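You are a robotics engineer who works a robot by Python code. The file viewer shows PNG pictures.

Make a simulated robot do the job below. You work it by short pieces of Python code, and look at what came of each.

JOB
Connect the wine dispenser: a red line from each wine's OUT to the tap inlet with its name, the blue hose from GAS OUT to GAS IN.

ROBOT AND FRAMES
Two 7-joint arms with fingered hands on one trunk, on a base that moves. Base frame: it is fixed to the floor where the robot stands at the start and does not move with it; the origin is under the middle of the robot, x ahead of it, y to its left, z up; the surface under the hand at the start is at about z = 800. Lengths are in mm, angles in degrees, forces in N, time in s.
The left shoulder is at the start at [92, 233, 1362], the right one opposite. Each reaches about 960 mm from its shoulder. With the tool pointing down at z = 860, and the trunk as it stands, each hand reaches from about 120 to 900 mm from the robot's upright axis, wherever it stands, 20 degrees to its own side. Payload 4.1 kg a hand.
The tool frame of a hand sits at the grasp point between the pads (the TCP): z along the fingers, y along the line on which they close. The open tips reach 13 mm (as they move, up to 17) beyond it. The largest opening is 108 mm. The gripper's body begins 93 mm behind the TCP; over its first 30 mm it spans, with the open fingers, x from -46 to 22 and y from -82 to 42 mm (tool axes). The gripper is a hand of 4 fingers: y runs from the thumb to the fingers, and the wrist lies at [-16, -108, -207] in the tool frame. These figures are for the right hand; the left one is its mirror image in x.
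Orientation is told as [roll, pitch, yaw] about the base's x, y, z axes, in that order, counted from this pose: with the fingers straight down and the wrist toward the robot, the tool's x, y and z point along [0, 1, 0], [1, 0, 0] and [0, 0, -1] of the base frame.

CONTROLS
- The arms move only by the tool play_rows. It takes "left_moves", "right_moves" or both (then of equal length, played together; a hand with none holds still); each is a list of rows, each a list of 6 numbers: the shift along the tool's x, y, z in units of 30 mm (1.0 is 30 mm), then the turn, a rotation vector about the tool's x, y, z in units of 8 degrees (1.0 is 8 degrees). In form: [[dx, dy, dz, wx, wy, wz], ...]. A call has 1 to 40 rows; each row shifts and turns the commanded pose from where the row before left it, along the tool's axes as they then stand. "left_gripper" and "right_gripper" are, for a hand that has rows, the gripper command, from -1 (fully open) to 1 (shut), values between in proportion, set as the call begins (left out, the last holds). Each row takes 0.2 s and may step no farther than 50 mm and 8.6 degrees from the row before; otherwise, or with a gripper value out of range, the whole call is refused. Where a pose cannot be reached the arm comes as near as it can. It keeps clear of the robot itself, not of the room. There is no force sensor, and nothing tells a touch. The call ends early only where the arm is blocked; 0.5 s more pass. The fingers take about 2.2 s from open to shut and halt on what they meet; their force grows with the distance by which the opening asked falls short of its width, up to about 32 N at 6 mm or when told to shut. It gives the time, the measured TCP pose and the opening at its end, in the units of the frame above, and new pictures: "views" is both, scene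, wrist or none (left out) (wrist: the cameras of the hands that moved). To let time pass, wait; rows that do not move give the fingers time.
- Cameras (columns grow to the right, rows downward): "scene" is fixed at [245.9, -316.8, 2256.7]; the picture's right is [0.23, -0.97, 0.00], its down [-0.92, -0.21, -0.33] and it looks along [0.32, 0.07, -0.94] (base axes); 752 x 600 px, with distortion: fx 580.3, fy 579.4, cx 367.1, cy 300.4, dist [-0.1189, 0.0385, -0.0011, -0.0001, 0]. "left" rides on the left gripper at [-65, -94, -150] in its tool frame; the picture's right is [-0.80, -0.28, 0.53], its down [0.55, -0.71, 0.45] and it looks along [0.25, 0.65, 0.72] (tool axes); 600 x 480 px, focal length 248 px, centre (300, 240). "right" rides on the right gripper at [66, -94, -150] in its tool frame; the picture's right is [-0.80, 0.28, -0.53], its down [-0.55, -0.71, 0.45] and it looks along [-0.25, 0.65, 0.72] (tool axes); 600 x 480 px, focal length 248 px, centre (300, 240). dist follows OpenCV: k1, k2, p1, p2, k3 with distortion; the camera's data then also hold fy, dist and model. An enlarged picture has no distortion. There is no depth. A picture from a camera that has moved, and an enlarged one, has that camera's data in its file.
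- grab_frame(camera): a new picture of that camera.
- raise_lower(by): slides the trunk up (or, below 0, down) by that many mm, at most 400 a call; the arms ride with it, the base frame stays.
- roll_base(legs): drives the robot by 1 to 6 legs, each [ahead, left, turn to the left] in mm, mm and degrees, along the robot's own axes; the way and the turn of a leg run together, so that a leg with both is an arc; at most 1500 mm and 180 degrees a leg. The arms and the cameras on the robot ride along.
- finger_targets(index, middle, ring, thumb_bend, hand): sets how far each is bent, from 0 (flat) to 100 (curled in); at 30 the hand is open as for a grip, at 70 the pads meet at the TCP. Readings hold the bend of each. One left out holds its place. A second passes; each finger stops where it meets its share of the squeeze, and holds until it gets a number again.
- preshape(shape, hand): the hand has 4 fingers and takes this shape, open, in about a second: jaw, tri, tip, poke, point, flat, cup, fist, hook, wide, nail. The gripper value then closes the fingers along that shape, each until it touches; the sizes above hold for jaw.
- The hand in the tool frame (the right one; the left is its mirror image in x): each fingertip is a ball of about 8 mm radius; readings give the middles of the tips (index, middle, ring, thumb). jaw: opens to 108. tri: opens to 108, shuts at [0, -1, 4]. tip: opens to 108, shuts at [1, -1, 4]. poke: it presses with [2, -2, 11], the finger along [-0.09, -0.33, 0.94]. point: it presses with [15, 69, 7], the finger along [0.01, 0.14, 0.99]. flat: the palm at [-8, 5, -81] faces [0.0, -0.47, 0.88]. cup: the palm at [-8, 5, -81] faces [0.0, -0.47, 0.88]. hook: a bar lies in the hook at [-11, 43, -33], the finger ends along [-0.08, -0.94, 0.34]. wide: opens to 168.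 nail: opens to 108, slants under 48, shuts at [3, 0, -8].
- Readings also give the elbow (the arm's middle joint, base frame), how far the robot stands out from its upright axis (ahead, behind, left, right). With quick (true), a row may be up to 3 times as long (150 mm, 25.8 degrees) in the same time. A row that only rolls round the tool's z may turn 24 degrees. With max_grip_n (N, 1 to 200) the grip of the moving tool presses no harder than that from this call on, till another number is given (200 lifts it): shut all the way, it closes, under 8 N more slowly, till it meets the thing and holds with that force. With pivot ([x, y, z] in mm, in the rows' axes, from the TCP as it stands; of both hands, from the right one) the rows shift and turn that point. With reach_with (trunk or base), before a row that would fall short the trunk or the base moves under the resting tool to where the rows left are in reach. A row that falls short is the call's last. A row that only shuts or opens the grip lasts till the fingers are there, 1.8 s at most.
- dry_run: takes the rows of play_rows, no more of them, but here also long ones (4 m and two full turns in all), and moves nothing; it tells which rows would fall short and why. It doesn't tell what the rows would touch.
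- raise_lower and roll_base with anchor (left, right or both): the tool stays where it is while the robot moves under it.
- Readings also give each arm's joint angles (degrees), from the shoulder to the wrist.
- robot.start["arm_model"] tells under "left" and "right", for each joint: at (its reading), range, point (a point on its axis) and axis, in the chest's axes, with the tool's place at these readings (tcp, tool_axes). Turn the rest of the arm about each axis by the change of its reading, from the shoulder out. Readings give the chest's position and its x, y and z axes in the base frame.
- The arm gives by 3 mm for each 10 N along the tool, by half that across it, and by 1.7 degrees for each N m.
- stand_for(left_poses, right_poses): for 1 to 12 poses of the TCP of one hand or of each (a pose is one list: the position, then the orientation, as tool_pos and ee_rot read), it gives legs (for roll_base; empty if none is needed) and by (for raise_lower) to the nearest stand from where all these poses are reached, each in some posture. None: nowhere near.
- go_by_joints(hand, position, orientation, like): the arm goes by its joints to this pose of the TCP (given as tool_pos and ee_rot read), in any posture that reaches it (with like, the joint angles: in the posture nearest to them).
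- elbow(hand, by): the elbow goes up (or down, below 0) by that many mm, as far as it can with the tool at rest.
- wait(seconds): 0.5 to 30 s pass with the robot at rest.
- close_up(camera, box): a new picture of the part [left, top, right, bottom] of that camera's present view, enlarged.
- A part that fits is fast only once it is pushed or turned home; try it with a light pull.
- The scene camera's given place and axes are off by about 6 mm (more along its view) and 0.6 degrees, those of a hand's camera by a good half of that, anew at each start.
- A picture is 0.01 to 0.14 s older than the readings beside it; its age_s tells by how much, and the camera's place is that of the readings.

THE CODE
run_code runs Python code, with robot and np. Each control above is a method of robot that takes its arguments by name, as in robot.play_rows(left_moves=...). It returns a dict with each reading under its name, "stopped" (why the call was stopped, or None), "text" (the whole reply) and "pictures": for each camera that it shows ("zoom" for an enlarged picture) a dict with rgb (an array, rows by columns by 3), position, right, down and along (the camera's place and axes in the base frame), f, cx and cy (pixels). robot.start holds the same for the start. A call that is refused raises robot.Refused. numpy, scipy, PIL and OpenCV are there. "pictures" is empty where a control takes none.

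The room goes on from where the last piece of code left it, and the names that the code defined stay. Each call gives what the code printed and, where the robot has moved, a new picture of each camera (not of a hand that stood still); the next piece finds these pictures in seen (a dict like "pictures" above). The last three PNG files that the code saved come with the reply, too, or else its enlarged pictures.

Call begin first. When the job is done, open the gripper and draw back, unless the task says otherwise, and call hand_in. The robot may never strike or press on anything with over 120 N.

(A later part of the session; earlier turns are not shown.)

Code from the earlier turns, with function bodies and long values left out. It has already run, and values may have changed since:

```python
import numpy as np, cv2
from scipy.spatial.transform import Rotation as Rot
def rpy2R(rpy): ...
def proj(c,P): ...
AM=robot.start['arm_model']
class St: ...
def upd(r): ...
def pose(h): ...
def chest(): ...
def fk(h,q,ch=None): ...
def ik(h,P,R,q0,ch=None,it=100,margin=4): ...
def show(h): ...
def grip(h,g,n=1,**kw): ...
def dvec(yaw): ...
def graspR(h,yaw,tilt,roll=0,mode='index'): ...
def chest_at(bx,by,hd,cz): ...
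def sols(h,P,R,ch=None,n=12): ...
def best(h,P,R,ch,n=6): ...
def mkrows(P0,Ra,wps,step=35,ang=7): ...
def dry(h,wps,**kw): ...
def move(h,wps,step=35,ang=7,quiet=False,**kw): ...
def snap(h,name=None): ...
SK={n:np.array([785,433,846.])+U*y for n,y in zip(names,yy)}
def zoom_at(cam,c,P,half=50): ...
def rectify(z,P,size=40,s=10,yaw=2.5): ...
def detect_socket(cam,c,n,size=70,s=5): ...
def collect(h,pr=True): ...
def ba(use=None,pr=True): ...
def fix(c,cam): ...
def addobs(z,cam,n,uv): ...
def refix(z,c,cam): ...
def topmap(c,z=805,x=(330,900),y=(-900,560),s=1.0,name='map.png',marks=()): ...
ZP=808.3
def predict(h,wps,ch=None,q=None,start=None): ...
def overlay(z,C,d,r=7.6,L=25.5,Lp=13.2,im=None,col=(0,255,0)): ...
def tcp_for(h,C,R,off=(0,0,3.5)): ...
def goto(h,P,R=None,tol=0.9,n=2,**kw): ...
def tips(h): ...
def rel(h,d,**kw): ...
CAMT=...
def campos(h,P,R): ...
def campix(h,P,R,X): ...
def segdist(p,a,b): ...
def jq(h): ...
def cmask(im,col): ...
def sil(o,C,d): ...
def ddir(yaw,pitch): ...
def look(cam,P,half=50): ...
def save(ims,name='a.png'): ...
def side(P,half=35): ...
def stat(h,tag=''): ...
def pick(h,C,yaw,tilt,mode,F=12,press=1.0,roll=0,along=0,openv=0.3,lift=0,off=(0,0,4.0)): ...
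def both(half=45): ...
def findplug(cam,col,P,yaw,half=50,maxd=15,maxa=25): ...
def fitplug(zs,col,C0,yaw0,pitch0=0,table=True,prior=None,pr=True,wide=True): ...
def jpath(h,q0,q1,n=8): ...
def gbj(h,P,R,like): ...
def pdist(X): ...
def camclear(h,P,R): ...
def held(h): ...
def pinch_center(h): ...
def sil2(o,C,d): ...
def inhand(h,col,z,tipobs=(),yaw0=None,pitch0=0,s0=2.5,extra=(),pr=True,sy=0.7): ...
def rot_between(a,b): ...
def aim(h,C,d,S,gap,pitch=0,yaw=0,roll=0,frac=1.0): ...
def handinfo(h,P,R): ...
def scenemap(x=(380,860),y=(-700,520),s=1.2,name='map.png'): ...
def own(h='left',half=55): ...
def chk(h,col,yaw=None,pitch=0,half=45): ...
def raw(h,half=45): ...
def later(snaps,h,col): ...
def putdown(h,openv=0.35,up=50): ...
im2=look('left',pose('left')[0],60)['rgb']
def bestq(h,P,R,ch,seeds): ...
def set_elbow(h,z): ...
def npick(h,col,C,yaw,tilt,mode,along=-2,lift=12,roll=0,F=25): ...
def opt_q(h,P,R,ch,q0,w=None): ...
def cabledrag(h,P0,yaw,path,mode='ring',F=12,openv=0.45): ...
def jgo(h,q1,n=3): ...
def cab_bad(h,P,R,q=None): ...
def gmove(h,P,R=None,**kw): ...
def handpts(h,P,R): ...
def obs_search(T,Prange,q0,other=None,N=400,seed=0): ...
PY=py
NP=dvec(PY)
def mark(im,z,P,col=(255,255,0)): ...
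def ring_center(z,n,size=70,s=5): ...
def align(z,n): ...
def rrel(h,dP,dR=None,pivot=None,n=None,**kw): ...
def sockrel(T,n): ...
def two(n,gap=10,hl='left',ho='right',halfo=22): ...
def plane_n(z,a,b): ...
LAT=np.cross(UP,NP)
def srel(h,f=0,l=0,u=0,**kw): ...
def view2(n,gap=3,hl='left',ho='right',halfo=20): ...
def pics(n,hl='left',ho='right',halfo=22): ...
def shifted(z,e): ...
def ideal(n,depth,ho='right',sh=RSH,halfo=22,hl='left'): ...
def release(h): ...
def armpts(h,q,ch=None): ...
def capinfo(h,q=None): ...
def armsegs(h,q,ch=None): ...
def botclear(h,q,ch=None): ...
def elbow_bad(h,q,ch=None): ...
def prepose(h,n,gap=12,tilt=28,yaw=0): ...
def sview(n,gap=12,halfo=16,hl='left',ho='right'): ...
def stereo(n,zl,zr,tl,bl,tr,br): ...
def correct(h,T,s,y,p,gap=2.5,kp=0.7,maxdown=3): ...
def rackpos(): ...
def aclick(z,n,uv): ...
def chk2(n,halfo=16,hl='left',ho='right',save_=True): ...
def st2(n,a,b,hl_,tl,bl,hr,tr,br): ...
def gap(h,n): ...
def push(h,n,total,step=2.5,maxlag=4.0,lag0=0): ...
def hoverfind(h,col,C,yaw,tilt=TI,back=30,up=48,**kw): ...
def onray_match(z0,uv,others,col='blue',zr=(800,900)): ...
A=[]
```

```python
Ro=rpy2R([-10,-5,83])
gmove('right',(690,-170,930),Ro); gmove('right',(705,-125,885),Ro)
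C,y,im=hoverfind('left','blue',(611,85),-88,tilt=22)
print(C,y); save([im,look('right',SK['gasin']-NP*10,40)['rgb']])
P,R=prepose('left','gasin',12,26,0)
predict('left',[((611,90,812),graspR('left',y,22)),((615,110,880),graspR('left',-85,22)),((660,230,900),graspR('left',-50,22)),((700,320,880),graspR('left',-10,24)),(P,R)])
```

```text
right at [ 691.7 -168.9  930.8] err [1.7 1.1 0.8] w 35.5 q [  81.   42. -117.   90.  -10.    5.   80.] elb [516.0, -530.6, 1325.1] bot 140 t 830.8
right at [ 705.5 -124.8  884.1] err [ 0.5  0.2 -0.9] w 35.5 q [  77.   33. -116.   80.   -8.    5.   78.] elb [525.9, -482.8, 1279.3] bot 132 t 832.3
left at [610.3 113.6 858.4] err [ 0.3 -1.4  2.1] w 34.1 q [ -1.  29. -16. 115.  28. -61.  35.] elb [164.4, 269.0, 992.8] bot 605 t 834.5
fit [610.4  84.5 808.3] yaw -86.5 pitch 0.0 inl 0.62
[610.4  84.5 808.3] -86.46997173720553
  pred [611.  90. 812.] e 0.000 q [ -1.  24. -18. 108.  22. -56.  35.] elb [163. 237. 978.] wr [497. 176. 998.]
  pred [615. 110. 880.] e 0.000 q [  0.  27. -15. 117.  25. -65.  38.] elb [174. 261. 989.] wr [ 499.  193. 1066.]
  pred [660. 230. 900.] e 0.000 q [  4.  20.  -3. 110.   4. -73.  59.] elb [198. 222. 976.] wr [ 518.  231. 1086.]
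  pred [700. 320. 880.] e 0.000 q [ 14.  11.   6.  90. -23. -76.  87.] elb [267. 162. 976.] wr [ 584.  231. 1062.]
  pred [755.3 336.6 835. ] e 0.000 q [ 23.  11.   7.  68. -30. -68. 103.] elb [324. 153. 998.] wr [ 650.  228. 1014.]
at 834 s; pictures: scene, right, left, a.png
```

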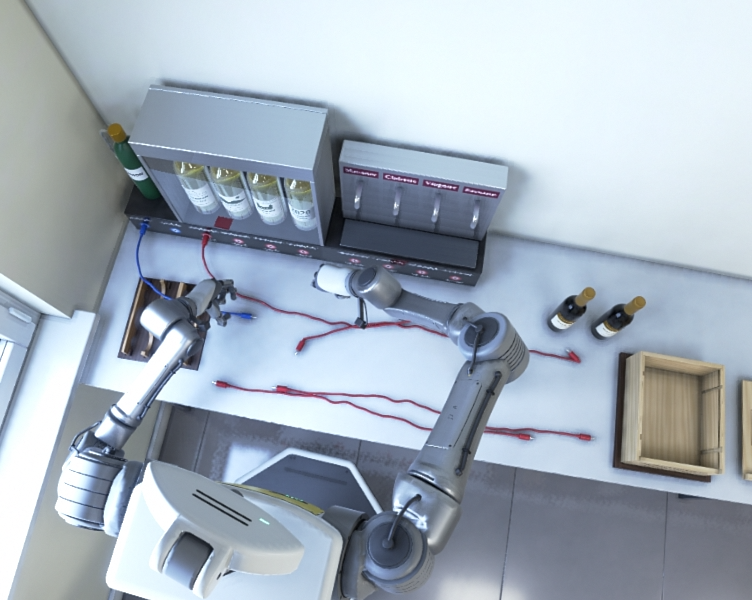

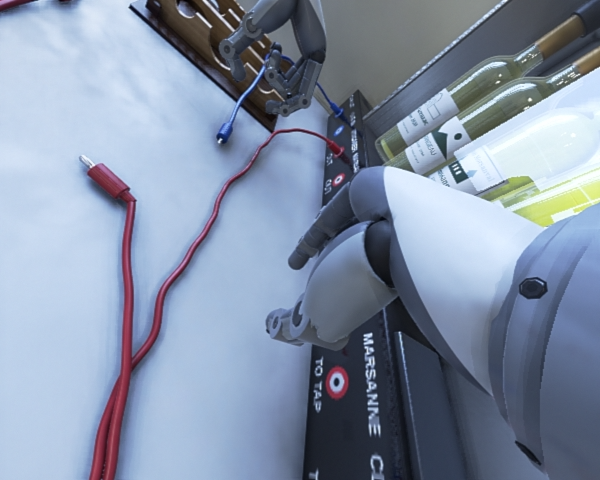

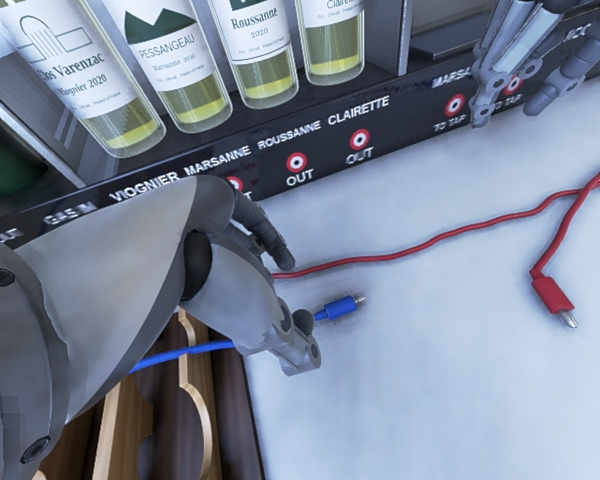

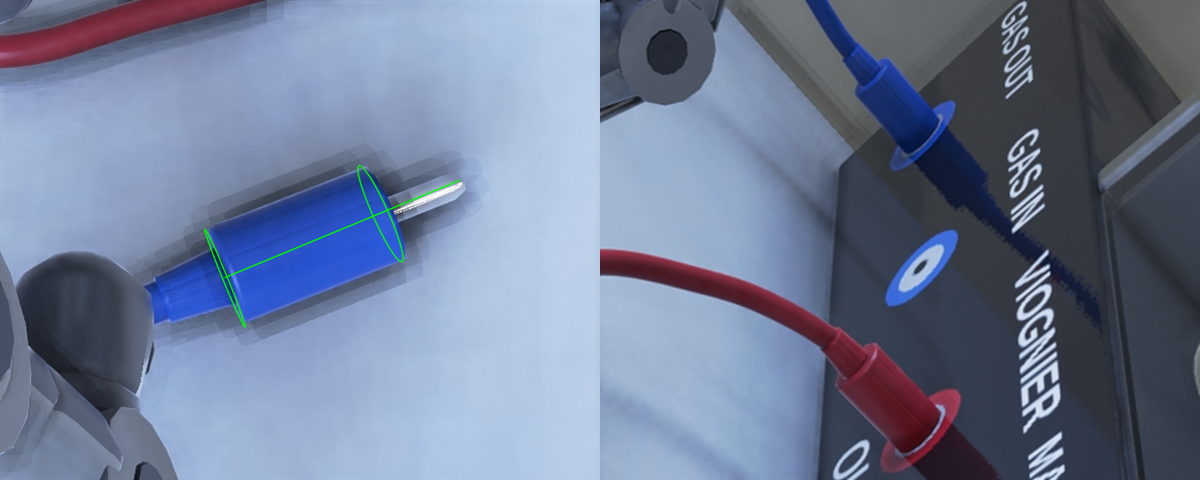

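```python
set_elbow('left',1050)
npick('left','blue',C,y,22,'index',along=-3.5)
s0=raw('left'); A=[]
later([s0],'left','blue'); save([overlay(s0['z'],*inhand('left','blue',s0['z'],pr=False))]); stat('left')
```

```text
elbow [183.2, 348.6, 1048.8] [  3.  44. -30. 115.  25. -50.  54.]
left at [611.5  85.6 835.7] err [ 1.2 -0.1 -0. ] w 34.1 q [  3.  39. -32. 112.  20. -50.  55.] elb [186.2, 321.1, 1025.1] bot 574 t 836.3
left at [609.9  87.1 806.9] err [-0.4  1.4  0.2] ang 0.6 w 34.1 q [  2.  37. -33. 108.  18. -48.  54.] elb [181.8, 307.9, 1020.7] t 838.5
closed t 841.8 pos [610.2  87.4 798.9] w 11.9 idx [-2.3 12.  -7.6] mid [  9.2  -2.7 -62.9] thb [ -0.9 -13.9  -8.9] bend [73.0, 100.0, 100.0, 30.0]
held 26.0
held 26.0 t 843.7 inhand cost 2.8 yaw -87.8 pitch -5.9 C_tool [-6.7 -0.7 -7. ] reltilt 27.4 relyaw -1.5 pinch s -5.0 tip [609.7  58.4 816.2]
 t 843.7 pos [609.1  87.9 809.9] w 11.0 idx [-2.3 12.  -7.6] mid [  8.7  -2.9 -61.8] thb [ -1.  -14.   -8.6] bend [72.0, 100.0, 100.0, 30.0]
at 844 s; pictures: scene, left, a.png
```

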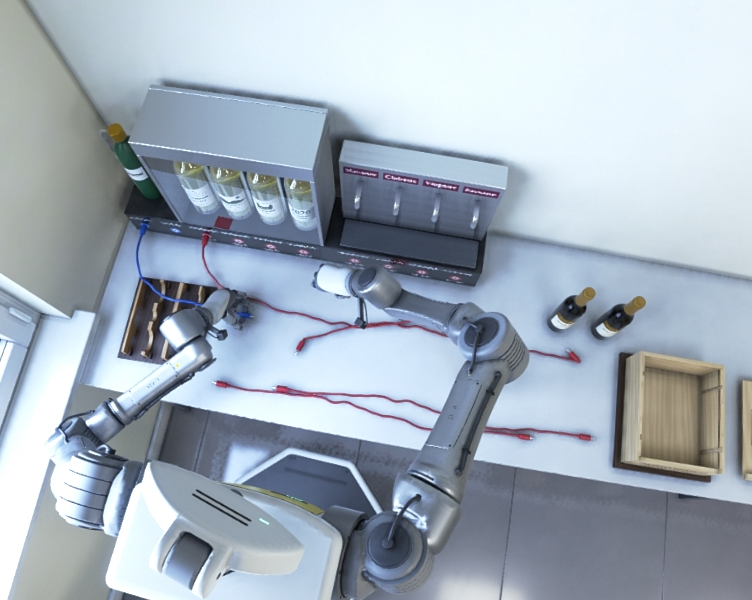

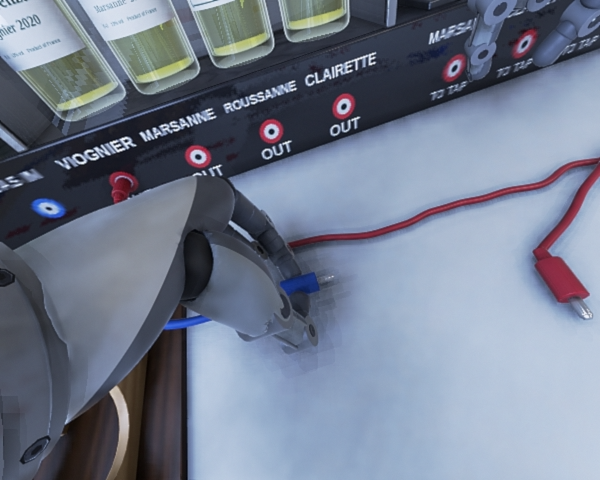

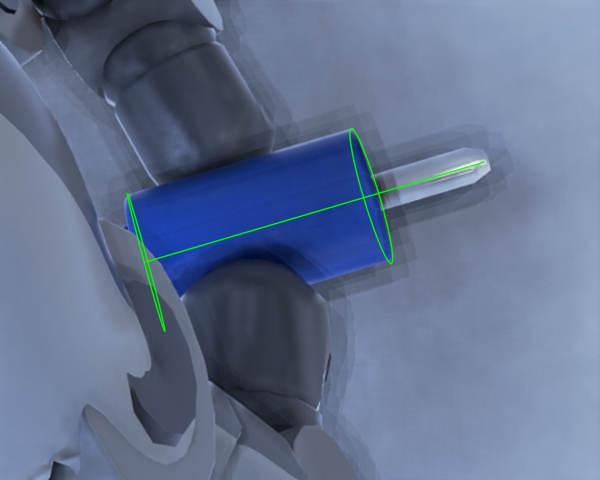

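```python
P,R=prepose('left','gasin',14,26,0)
wps=[((615,105,880),graspR('left',-85,22)),((660,225,905),graspR('left',-50,22)),((705,320,880),graspR('left',-10,24)),(P+[-8,0,8],R)]
predict('left',wps)
snaps=[]
for p_,r_ in wps:
    gmove('left',p_,r_,seg=150,sang=45,step=28); snaps.append(raw('left')); print('held',held('left')); assert held('left')>22
goto('left',P,R)
a,b=chk2('gasin',halfo=18)
A=[];later(snaps,'left','blue')
```

```text
pred [615. 105. 880.] e 0.000 q [  4.  42. -29. 117.  23. -56.  57.] elb [ 194.  337. 1042.] wr [ 499.  188. 1066.]
  pred [660. 225. 905.] e 0.000 q [  4.  35. -17. 112.   8. -70.  77.] elb [ 196.  306. 1019.] wr [ 518.  226. 1091.]
  pred [705. 320. 880.] e 0.000 q [ 12.  24.  -9.  91. -13. -80. 101.] elb [259. 240. 998.] wr [ 589.  231. 1062.]
  pred [745.4 336.5 843. ] e 0.000 q [ 19.  21.  -9.  74. -19. -75. 113.] elb [ 305.  215. 1006.] wr [ 640.  228. 1022.]
left at [616.1 103.6 879.5] err [ 1.1 -1.4 -0.5] w 10.6 q [  4.  43. -29. 118.  23. -55.  57.] elb [195.6, 339.4, 1047.3] bot 594 t 844.7
held 26.0
left at [660.4 223.9 906.9] err [ 0.4 -1.1  1.9] w 10.6 q [  3.  36. -17. 113.   8. -70.  78.] elb [192.5, 306.7, 1022.9] bot 665 t 847.1
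held 26.0
left at [704.7 322.2 878.4] err [-0.3  2.2 -1.6] w 10.8 q [ 12.  25.  -9.  92. -12. -80. 101.] elb [253.9, 242.0, 997.2] bot 675 t 848.9
held 23.9
left at [746.3 335.  841.6] err [ 0.9 -1.5 -1.4] w 10.7 q [ 19.  22. -10.  76. -18. -76. 113.] elb [297.9, 219.2, 1005.5] bot 669 t 849.8
held 23.9
left at [752.7 337.  834.3] err [-0.7  0.5 -0.7] ang 0.6 w 10.6 q [ 20.  21. -10.  72. -18. -74. 113.] elb [310.0, 215.5, 1007.8] t 851.9
held 26.0 t 844.7 inhand cost 2.7 yaw -86.0 pitch -3.0 C_tool [-4.8 -0.8 -6.7] reltilt 25.1 relyaw -0.9 pinch s -3.4 tip [617.2  75.7 886.2]
held 26.0 t 847.1 inhand cost 1.6 yaw -51.4 pitch -0.4 C_tool [-4.9 -0.9 -6.2] reltilt 22.6 relyaw -1.4 pinch s -3.7 tip [677.3 201.3 914.2]
held 23.9 t 848.9 inhand cost 3.4 yaw -10.5 pitch 0.1 C_tool [-4.3 -1.6 -5.8] reltilt 23.7 relyaw -0.4 pinch s -2.9 tip [731.5 315.7 885.5]
held 23.9 t 849.8 inhand cost 2.5 yaw -1.2 pitch 1.0 C_tool [-5.  -1.2 -9.1] reltilt 25.0 relyaw -1.3 pinch s -2.3 tip [772.8 333.2 852.5]
at 852 s; pictures: scene, left, a.png
```

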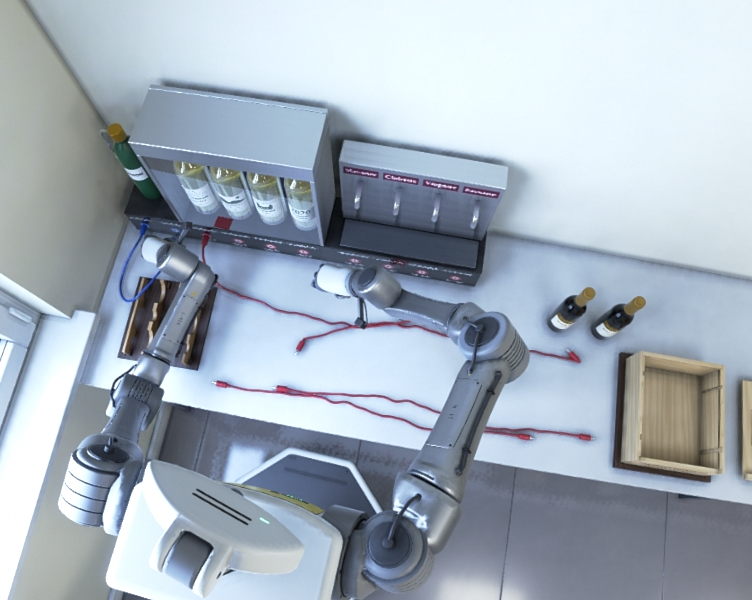

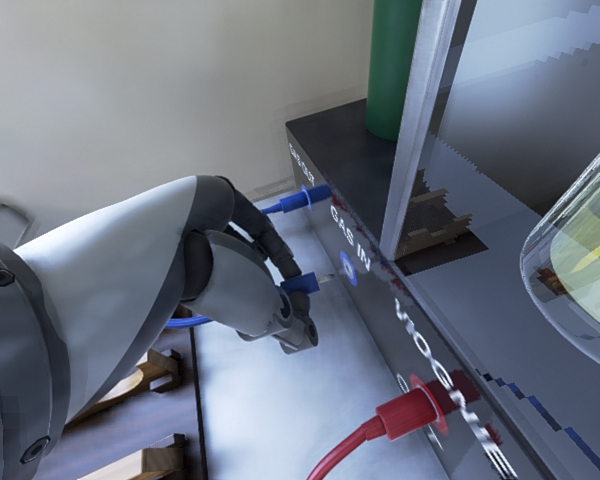

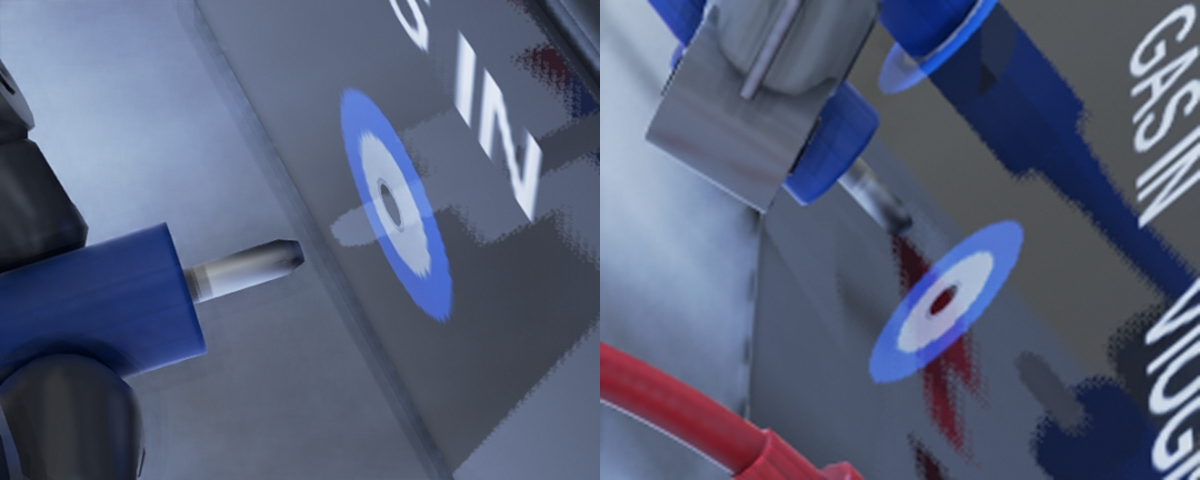

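```python
T,s,y,p=st2('gasin',a,b,(391,205),(302,253),(0,348),(342,301),(303,230),(203,125))
correct('left',T,s,y,p,gap=2.5)
a,b=chk2('gasin',halfo=16); print(held('left'))
```

```text
tip gap,left,up [12.6 -3.7  3.7] [0.2, 0.2] yaw -5.8 pitch 3.5
25.8
at 853 s; pictures: scene, left, a.png
```

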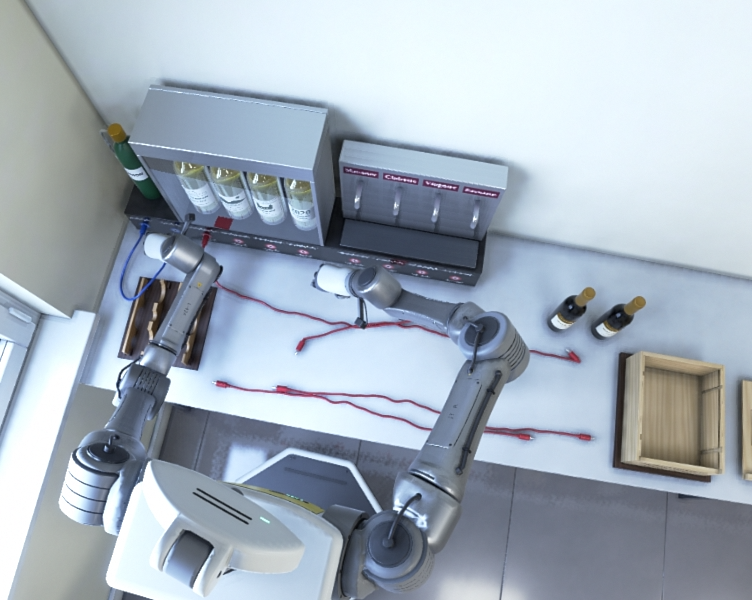

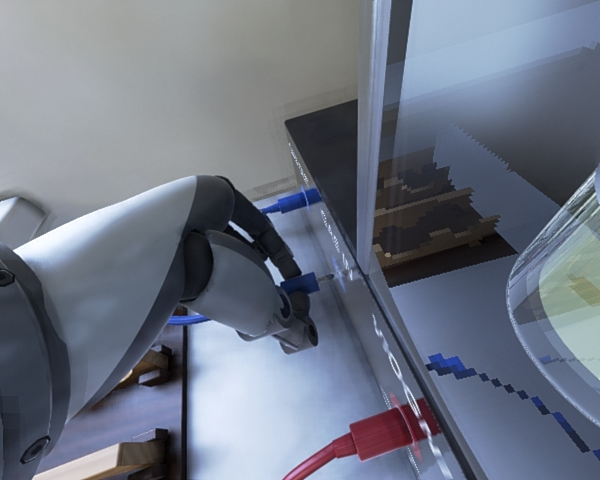

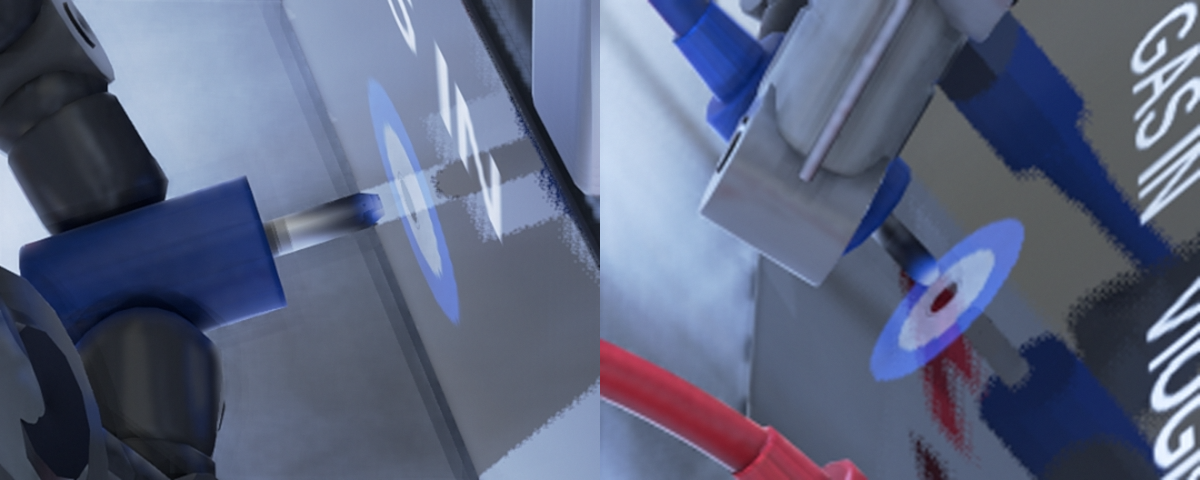

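```python
T,s,y,p=st2('gasin',a,b,(412,198),(382,207),(82,296),(342,298),(332,277),(97,20))
P,R=pose('left'); print('gap',gap('left','gasin'),'cam',pdist(P+R@CAMT['left'][0]),'tilt',np.degrees(np.arcsin(R[:,2]@NP)),'handyaw',np.degrees(np.arctan2(R[1,1],R[0,1]))-90-PY, capinfo('left'))
```

```text
tip gap,left,up [ 3.5 -0.6  1.1] [0.0, 0.0] yaw -2.3 pitch 1.2
gap 31.775458029547995 cam 29.13219968631911 tilt 23.704969407779263 handyaw 2.1218915832018292 (array([656.4, 146. , 946.7]), np.float64(100.24922888796956))
at 853 s; pictures: none, as the robot has not moved
```

```python
dR=Rot.from_rotvec(LAT*np.radians(-2.2)).as_matrix()
srel('left',1.5,0.6,-1.1,dR=dR,pivot=T)
A=[pics('gasin',halfo=16)]
srel('left',7,0,0.6); A.append(pics('gasin',halfo=16)); print(gap('left','gasin'),held('left'))
P,R=pose('left'); print('cam',pdist(P+R@CAMT['left'][0]))
save(A)
```

```text
23.70078794292782 25.9
cam 26.30942442001881
at 854 s; pictures: scene, left, a.png
```

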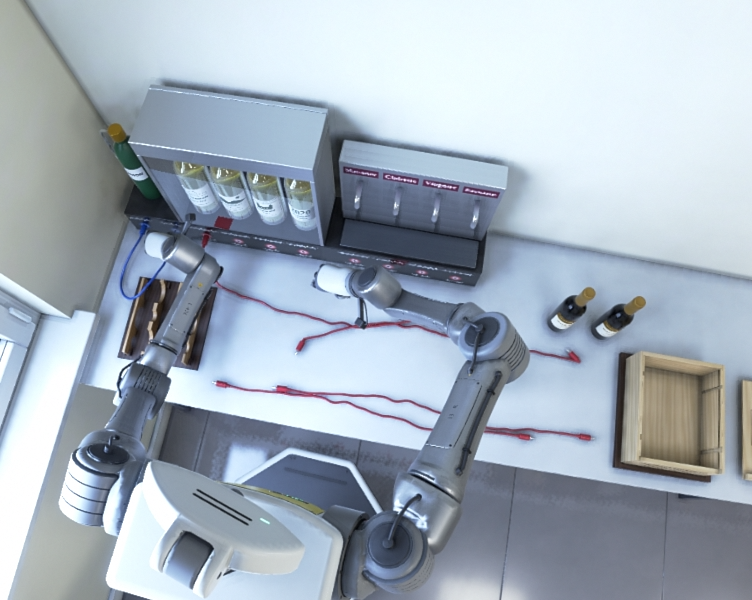

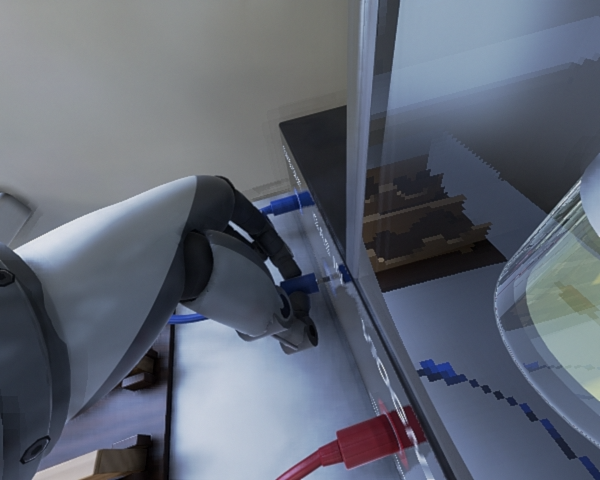

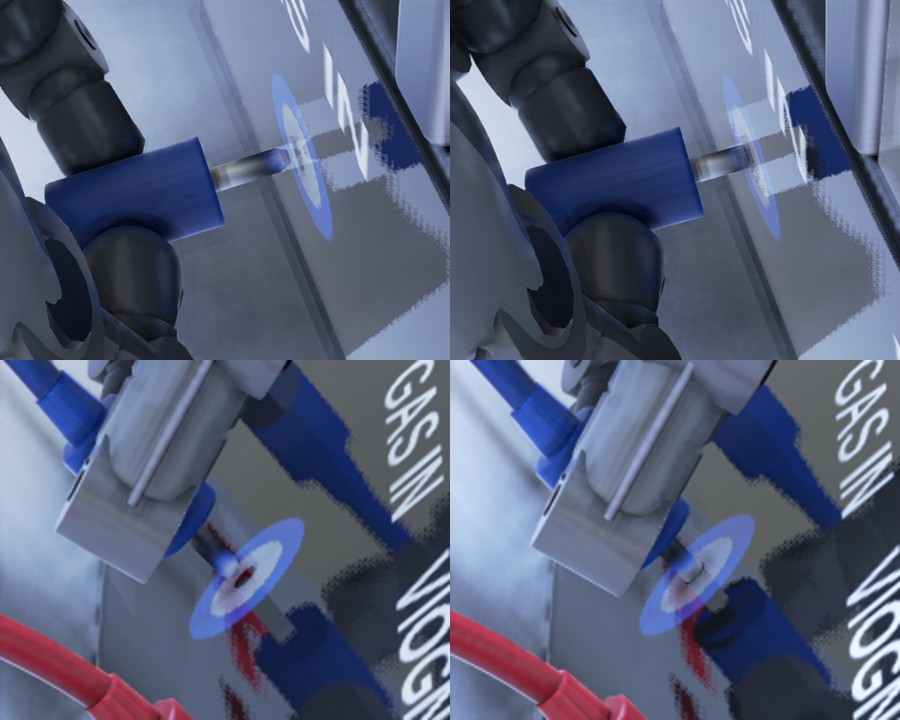

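```python
lag=push('left','gasin',13,step=2.5,maxlag=4.5)
A=[pics('gasin',halfo=16)]
P,R=pose('left'); print('cam',pdist(P+R@CAMT['left'][0]))
save(A)
```

```text
push (gap,lag) [(21.0, -0.2), (21.3, 2.6), (19.9, 3.7), (17.8, 4.1), (14.9, 3.7), (14.9, 4.2)] held 24.3
cam 17.058801123137023
at 858 s; pictures: scene, left, a.png
```

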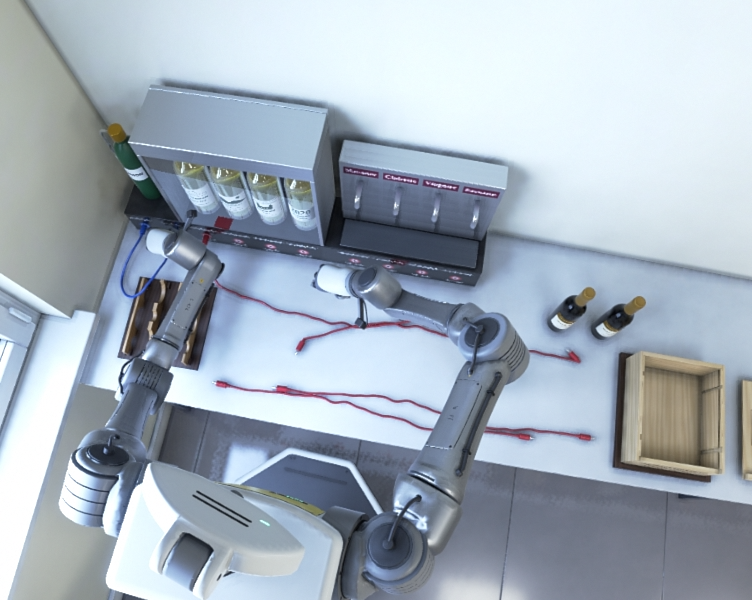

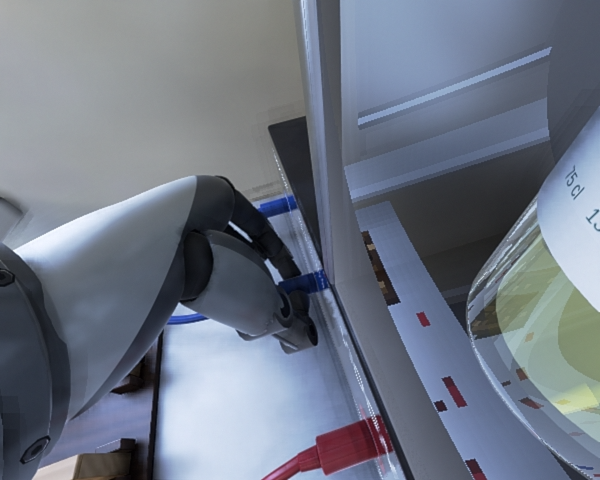

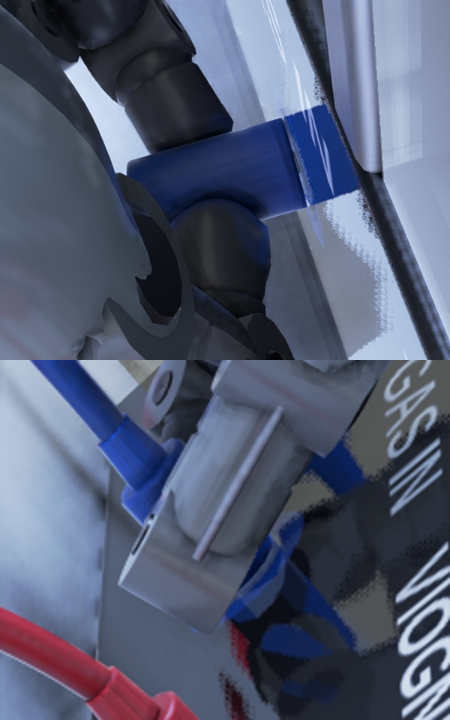

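```python
srel('left',2.0); print(gap('left','gasin'))
A=[look('left',SK['gasin']-NP*5,35)['rgb']]
srel('left',-5); print(gap('left','gasin'))
release('left')
A.append(look('right',SK['gasin']-NP*5,40)['rgb'])
save(A)
```

```text
14.609298128586628
15.412873747161019
at 865 s; pictures: scene, left, a.png
```

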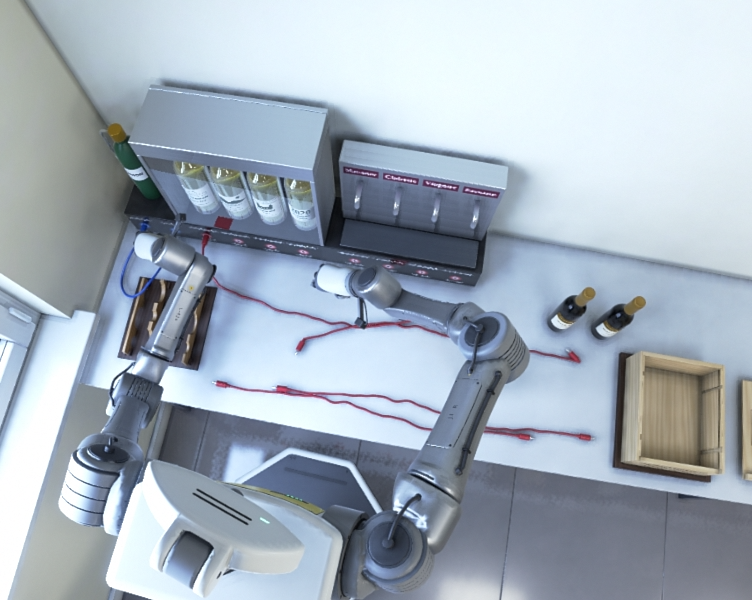

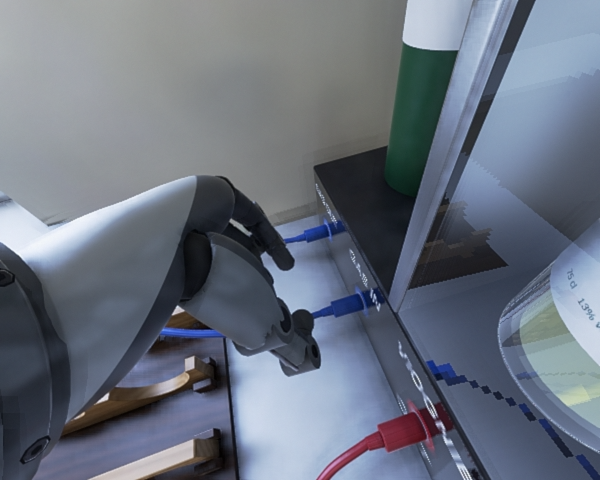

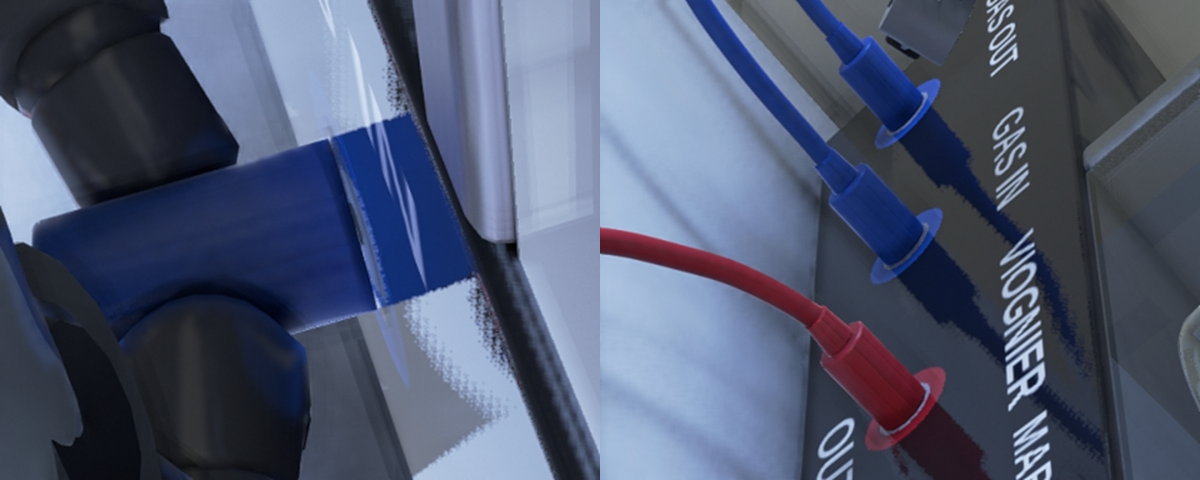

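```python
gmove('right',(660,-220,1000),rpy2R([-5,-5,70]))
gmove('left',(670,300,960),graspR('left',-20,15))
gmove('left',(600,120,960),graspR('left',-50,0))
gmove('right',(620,-340,1120),rpy2R([0,-5,70]))
z=scenemap(x=(360,860),y=(-600,250),s=1.7)
```

```text
right at [ 659.2 -216.8 1000.5] err [-0.8  3.2  0.5] w 35.5 q [  91.   53. -123.  107.   -4.   -4.   88.] elb [489.1, -577.6, 1400.5] bot 163 t 868.4
left at [668.8 299.4 958.3] err [-1.2 -0.6 -1.7] w 36.2 q [ 13.  28.  -8. 108.  -5. -97.  85.] elb [258.4, 262.9, 1010.2] bot 679 t 871.1
left at [599.5 122.3 958.6] err [-0.5  2.3 -1.4] w 36.2 q [  14.   25.  -31.  124.   -8. -112.   72.] elb [263.9, 234.2, 995.7] bot 525 t 874.3
right at [ 618.9 -340.2 1119.3] err [-1.1 -0.2 -0.7] w 35.5 q [ 110.   74. -138.  116.   -5.   16.   88.] elb [386.9, -657.2, 1504.8] bot 191 t 878.3
at 878 s; pictures: scene, right, left, map.png
```

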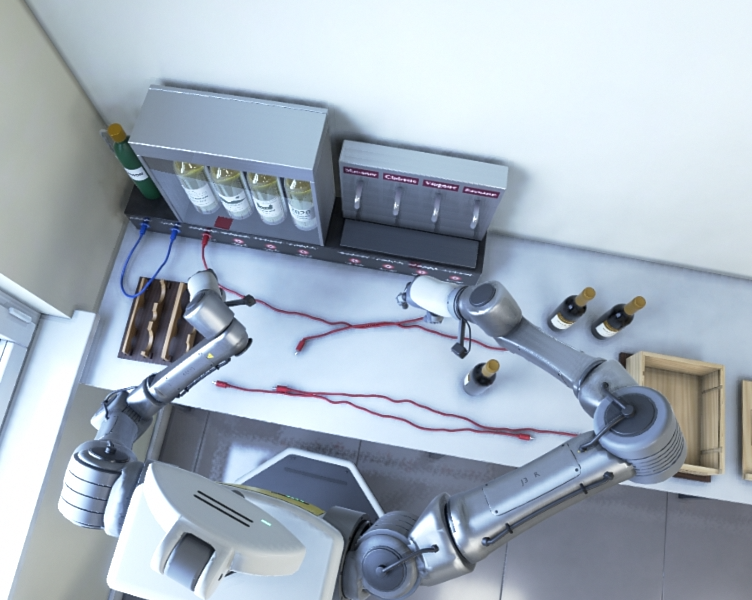

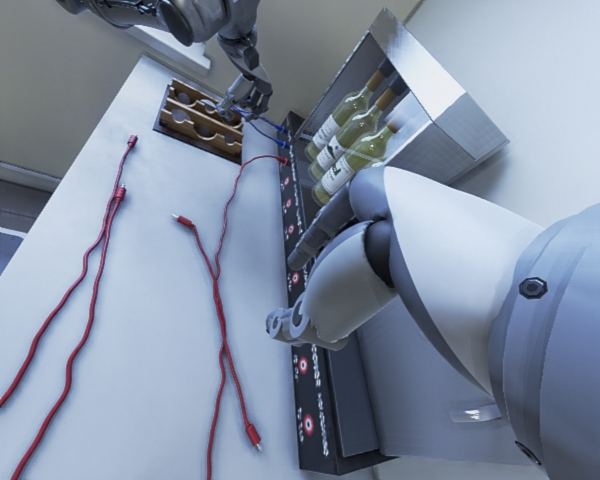

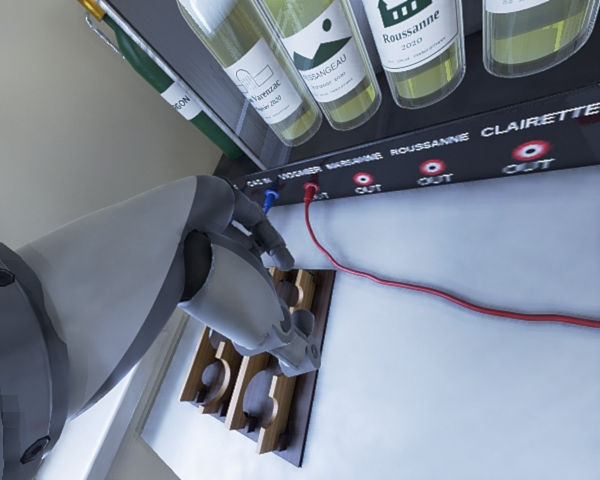

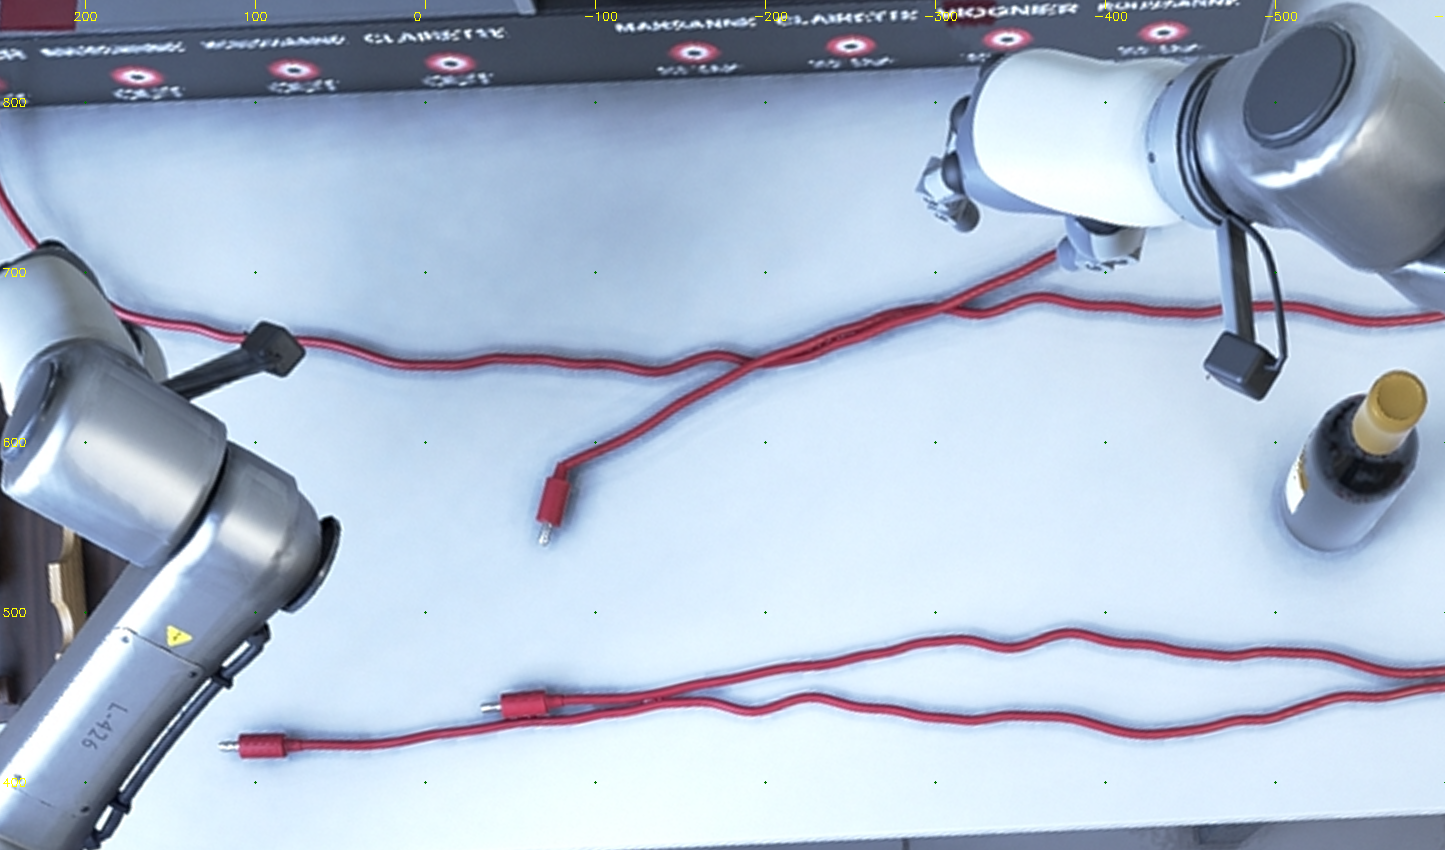

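```python
print(np.array(AM['left']['range'])); print(chest())
qreg=[20,30,-20,90,-10,-80,110]; qfl=[78,24,-119,70,-93,86,30]
def chk(h,P,R,q0,ch=None,tag=''):
    o=opt_q(h,P,R,ch,q0)
    if o is None: print(tag,'none'); return None
    m,q=o; pts=fk(h,q,ch)[2]
    print(tag,'margin %.0f'%m,'q',q.round(),'elb',pts[3].round(),'wr',pts[5].round(),'bot %.0f'%botclear(h,q,ch), 'cap',np.round(capinfo(h,q)[1]) if ch is None else '')
    return q
for n in ['Mout','Rout','Cout']:
    P,R=prepose('left',n,-13,27,0)
    chk('left',P,R,qreg,tag=n+' reg'); chk('left',P,R,qfl,tag=n+' flip')
for yaw in (20,30,40,50):
    chk('left',(620,20,803),graspR('left',yaw,25),qreg,tag='pick%d reg'%yaw)
for yaw in (-12,-60,-112,-140,-160):
    chk('left',(570,-60,803),graspR('left',yaw,0),qreg,tag='turn%d reg'%yaw)
for P in [(420,95,803),(445,-58,803)]:
    chk('left',P,graspR('left',88,25),qfl,tag='flip pick')
```

```text
[[ -66.  170.]
 [ -23.  147.]
 [-147.  147.]
 [   2.  144.]
 [-164.  164.]
 [-115.  115.]
 [-172.  172.]]
(array([  75.1, -149.2, 1332.9]), array([[ 1., -0.,  0.],
       [ 0.,  1., -0.],
       [-0.,  0.,  1.]]))
Mout reg margin 33 q [ 28.  10. -21.  65. -25. -82. 126.] elb [ 353.  125. 1011.] wr [ 680.   49. 1012.] bot 503 cap 119.0
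Mout flip margin 36 q [  73.   34. -109.   62. -128.   68.  -14.] elb [ 517.  202. 1259.] wr [ 680.   50. 1012.] bot 551 cap 12.0
Rout reg margin 27 q [ 32.   5. -30.  61. -24. -88. 134.] elb [ 373.   87. 1022.] wr [ 684.  -40. 1012.] bot 419 cap 134.0
Rout flip margin 39 q [  74.   25. -107.   57. -125.   73.  -13.] elb [ 528.  139. 1245.] wr [ 684.  -40. 1012.] bot 465 cap 12.0
Cout reg margin 24 q [ 40.   1. -43.  53. -14. -91. 145.] elb [ 404.   47. 1049.] wr [ 687. -130. 1012.] bot 338 cap 154.0
Cout flip margin 36 q [  75.   13. -105.   46. -124.   76.  -15.] elb [ 525.   65. 1227.] wr [ 687. -130. 1012.] bot 380 cap 12.0
pick20 reg margin 12 q [  13.  -11.  -23.   74.  -46. -103.  143.] elb [250.   3. 975.] wr [ 561. -117.  984.] bot 329 cap 253.0
pick30 reg margin 7 q [  17.  -13.  -20.   68.  -45. -108.  151.] elb [271. -13. 986.] wr [ 586. -125.  984.] bot 318 cap 230.0
pick40 reg margin 5 q [  21.  -18.   -9.   62.  -50. -108.  156.] elb [ 290.  -44. 1004.] wr [ 611. -129.  984.] bot 312 cap 202.0
pick50 reg margin 3 q [  26.  -19.   -4.   56.  -47. -112.  165.] elb [ 315.  -51. 1018.] wr [ 637. -128.  984.] bot 313 cap 178.0
turn-12 reg margin 8 q [  11.  -14.  -29.   79.  -43. -107.  105.] elb [231. -21. 977.] wr [ 532. -162. 1010.] bot 286 cap 290.0
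turn-60 reg margin 25 q [  7.   6. -45.  98. -27. -90.  76.] elb [209. 105. 955.] wr [ 468. -100. 1010.] bot 330 cap 368.0
turn-112 reg margin 36 q [  2.  13. -37. 108.  -0. -67.  20.] elb [183. 156. 957.] wr [ 476.   -4. 1010.] bot 418 cap 366.0
turn-140 reg margin 39 q [  55.   47. -108.  105.    0.  -30.   77.] elb [ 438.  306. 1195.] wr [ 513.   33. 1010.] bot 430 cap 329.0
turn-160 reg margin 39 q [  56.   48. -105.  105.   24.  -18.   39.] elb [ 441.  307. 1202.] wr [ 548.   47. 1010.] bot 430 cap 333.0
flip pick margin 34 q [  65.   36. -113.   86.  -80.   78.   67.] elb [ 493.  227. 1213.] wr [525. -11. 984.] bot 478 cap 171.0
flip pick margin 33 q [  69.   15. -113.   69.  -70.   82.   69.] elb [ 513.   92. 1192.] wr [ 550. -164.  984.] bot 325 cap 152.0
at 878 s; pictures: none, as the robot has not moved
```

```python
set_elbow('left',1080)
gmove('left',(590,-20,900),graspR('left',-30,0))
C,yw,im=findplug('scene','red',np.array([565,-76,ZP]),168,half=40)
print(C,yw)
gmove('left',np.r_[C[:2],858]-dvec(yw-180)*25,graspR('left',yw-180,0))
C,yw,im2=findplug('left','red',C,yw)
save([cv2.resize(im,(600,480)),im2])
```

```text
elbow [306.1, 329.6, 1078.9] [  23.   44.  -48.  128.   10. -110.   96.]
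left at [588.2 -20.2 901.5] err [-1.8 -0.2  1.5] w 36.2 q [  54.   34.  -86.  117.   39. -116.  154.] elb [464.8, 226.6, 1156.4] bot 372 t 883.3
fit [ 606.9 -116.8  808.3] yaw 117.5 pitch 0.0 inl 0.29
Traceback (most recent call last):
  File "code121", line 3, in <module>
    C,yw,im=findplug('scene','red',np.array([565,-76,ZP]),168,half=40)
            ~~~~~~~~^^^^^^^^^^^^^^^^^^^^^^^^^^^^^^^^^^^^^^^^^^^^^^^^^^
  File "code33", line 6, in findplug
    save([im]); raise RuntimeError('bad fit')
                ^^^^^^^^^^^^^^^^^^^^^^^^^^^^^
RuntimeError: bad fit
at 883 s; pictures: scene, left, a.png
```

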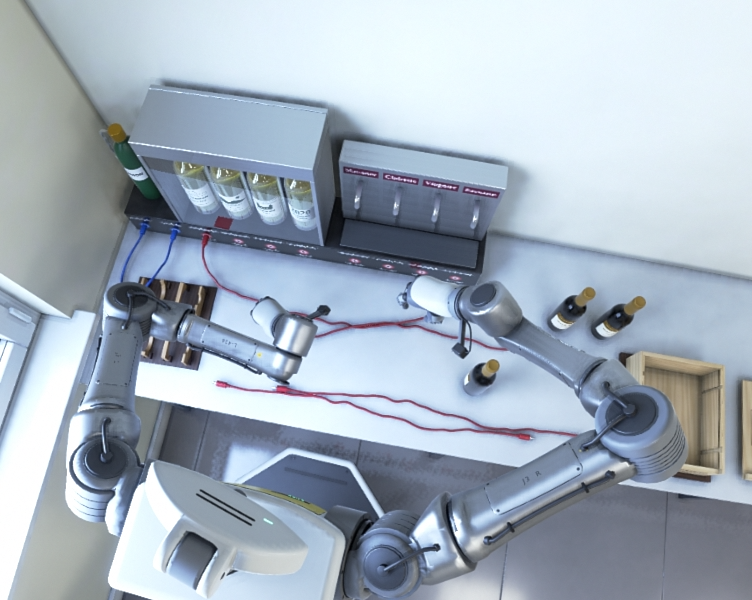

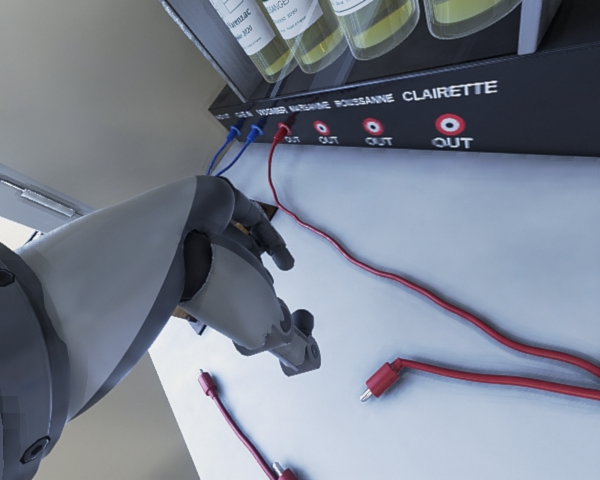

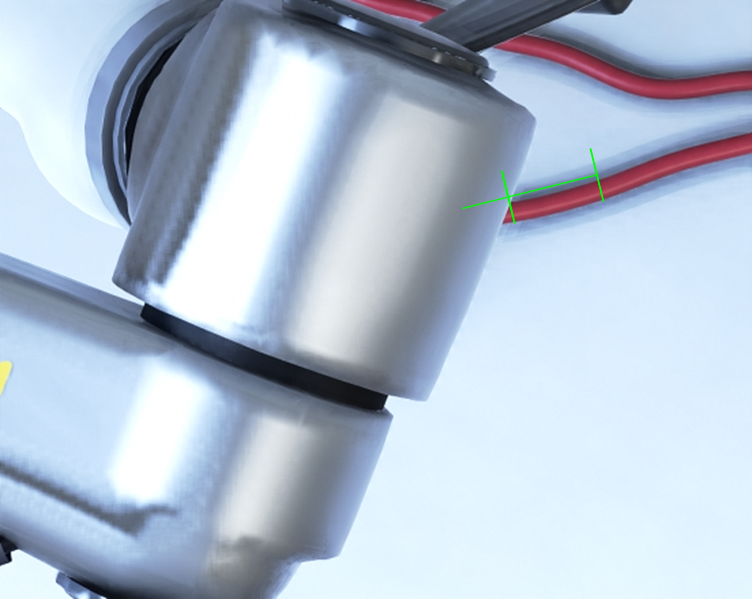

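```python
C,yw,im2=findplug('left','red',np.array([565,-76,ZP]),168,half=40)
save([im2]); print(C,yw)
for t in (0,15,25):
    for z in (803,845):
        chk('left',np.r_[C[:2],z],graspR('left',yw-180,t),qreg,tag='t%d z%d'%(t,z))
set_elbow('left',1000)
predict('left',[(np.r_[C[:2],845],graspR('left',yw-180,20)),(np.r_[C[:2],803],None),((520,0,815),graspR('left',-80,20)),((530,45,815),graspR('left',-130,20)),((590,70,815),graspR('left',-165,20))])
```

```text
fit [562.8 -75.1 808.3] yaw 165.6 pitch 0.0 inl 0.77
[562.8 -75.1 808.3] 165.64175882786026
t0 z803 margin 7 q [  10.  -14.  -33.   80.  -41. -108.  105.] elb [228. -18. 973.] wr [ 520. -176. 1010.] bot 277 cap 306.0
t0 z845 margin 5 q [  10.  -17.  -30.   85.  -47. -110.   98.] elb [225. -38. 979.] wr [ 520. -176. 1052.] bot 279 cap 293.0
t15 z803 margin 15 q [   5.   -7.  -42.   88.  -41. -100.  118.] elb [196.  25. 957.] wr [ 469. -163.  999.] bot 311 cap 361.0
t15 z845 margin 12 q [   4.  -11.  -38.   93.  -47. -102.  110.] elb [189.   0. 962.] wr [ 469. -163. 1041.] bot 307 cap 347.0
t25 z803 margin 21 q [  2.  -2. -46.  90. -44. -94. 128.] elb [177.  52. 952.] wr [ 437. -155.  984.] bot 327 cap 395.0
t25 z845 margin 18 q [  1.  -5. -44.  96. -47. -97. 120.] elb [172.  34. 953.] wr [ 437. -155. 1026.] bot 330 cap 383.0
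elbow [464.7, 228.4, 1159.8] [  54.   34.  -86.  117.   39. -116.  154.]
  pred [562.8 -75.1 845. ] e 0.119 q [  38.   25.  -84.  107.   11. -111.  168.] elb [ 392.  197. 1053.] wr [ 463. -133. 1022.]
  pred [562.8 -75.1 803. ] e 0.046 q [  34.   21.  -84.  100.    8. -111.  168.] elb [ 374.  176. 1033.] wr [ 456. -149.  986.]
  pred [520.   0. 815.] e 0.000 q [  46.   54. -110.  118.  -18.  -61.  142.] elb [ 382.  355. 1175.] wr [ 398.   66. 1004.]
  pred [530.  45. 815.] e 0.000 q [ 45.  63. -98.  97. -43.   4. 130.] elb [ 359.  393. 1217.] wr [ 502.  180. 1004.]
  pred [590.  70. 815.] e 0.000 q [ 49.  53. -89.  69. -41.  47. 101.] elb [ 407.  340. 1189.] wr [ 645.  197. 1004.]
at 884 s; pictures: scene, a.png
```

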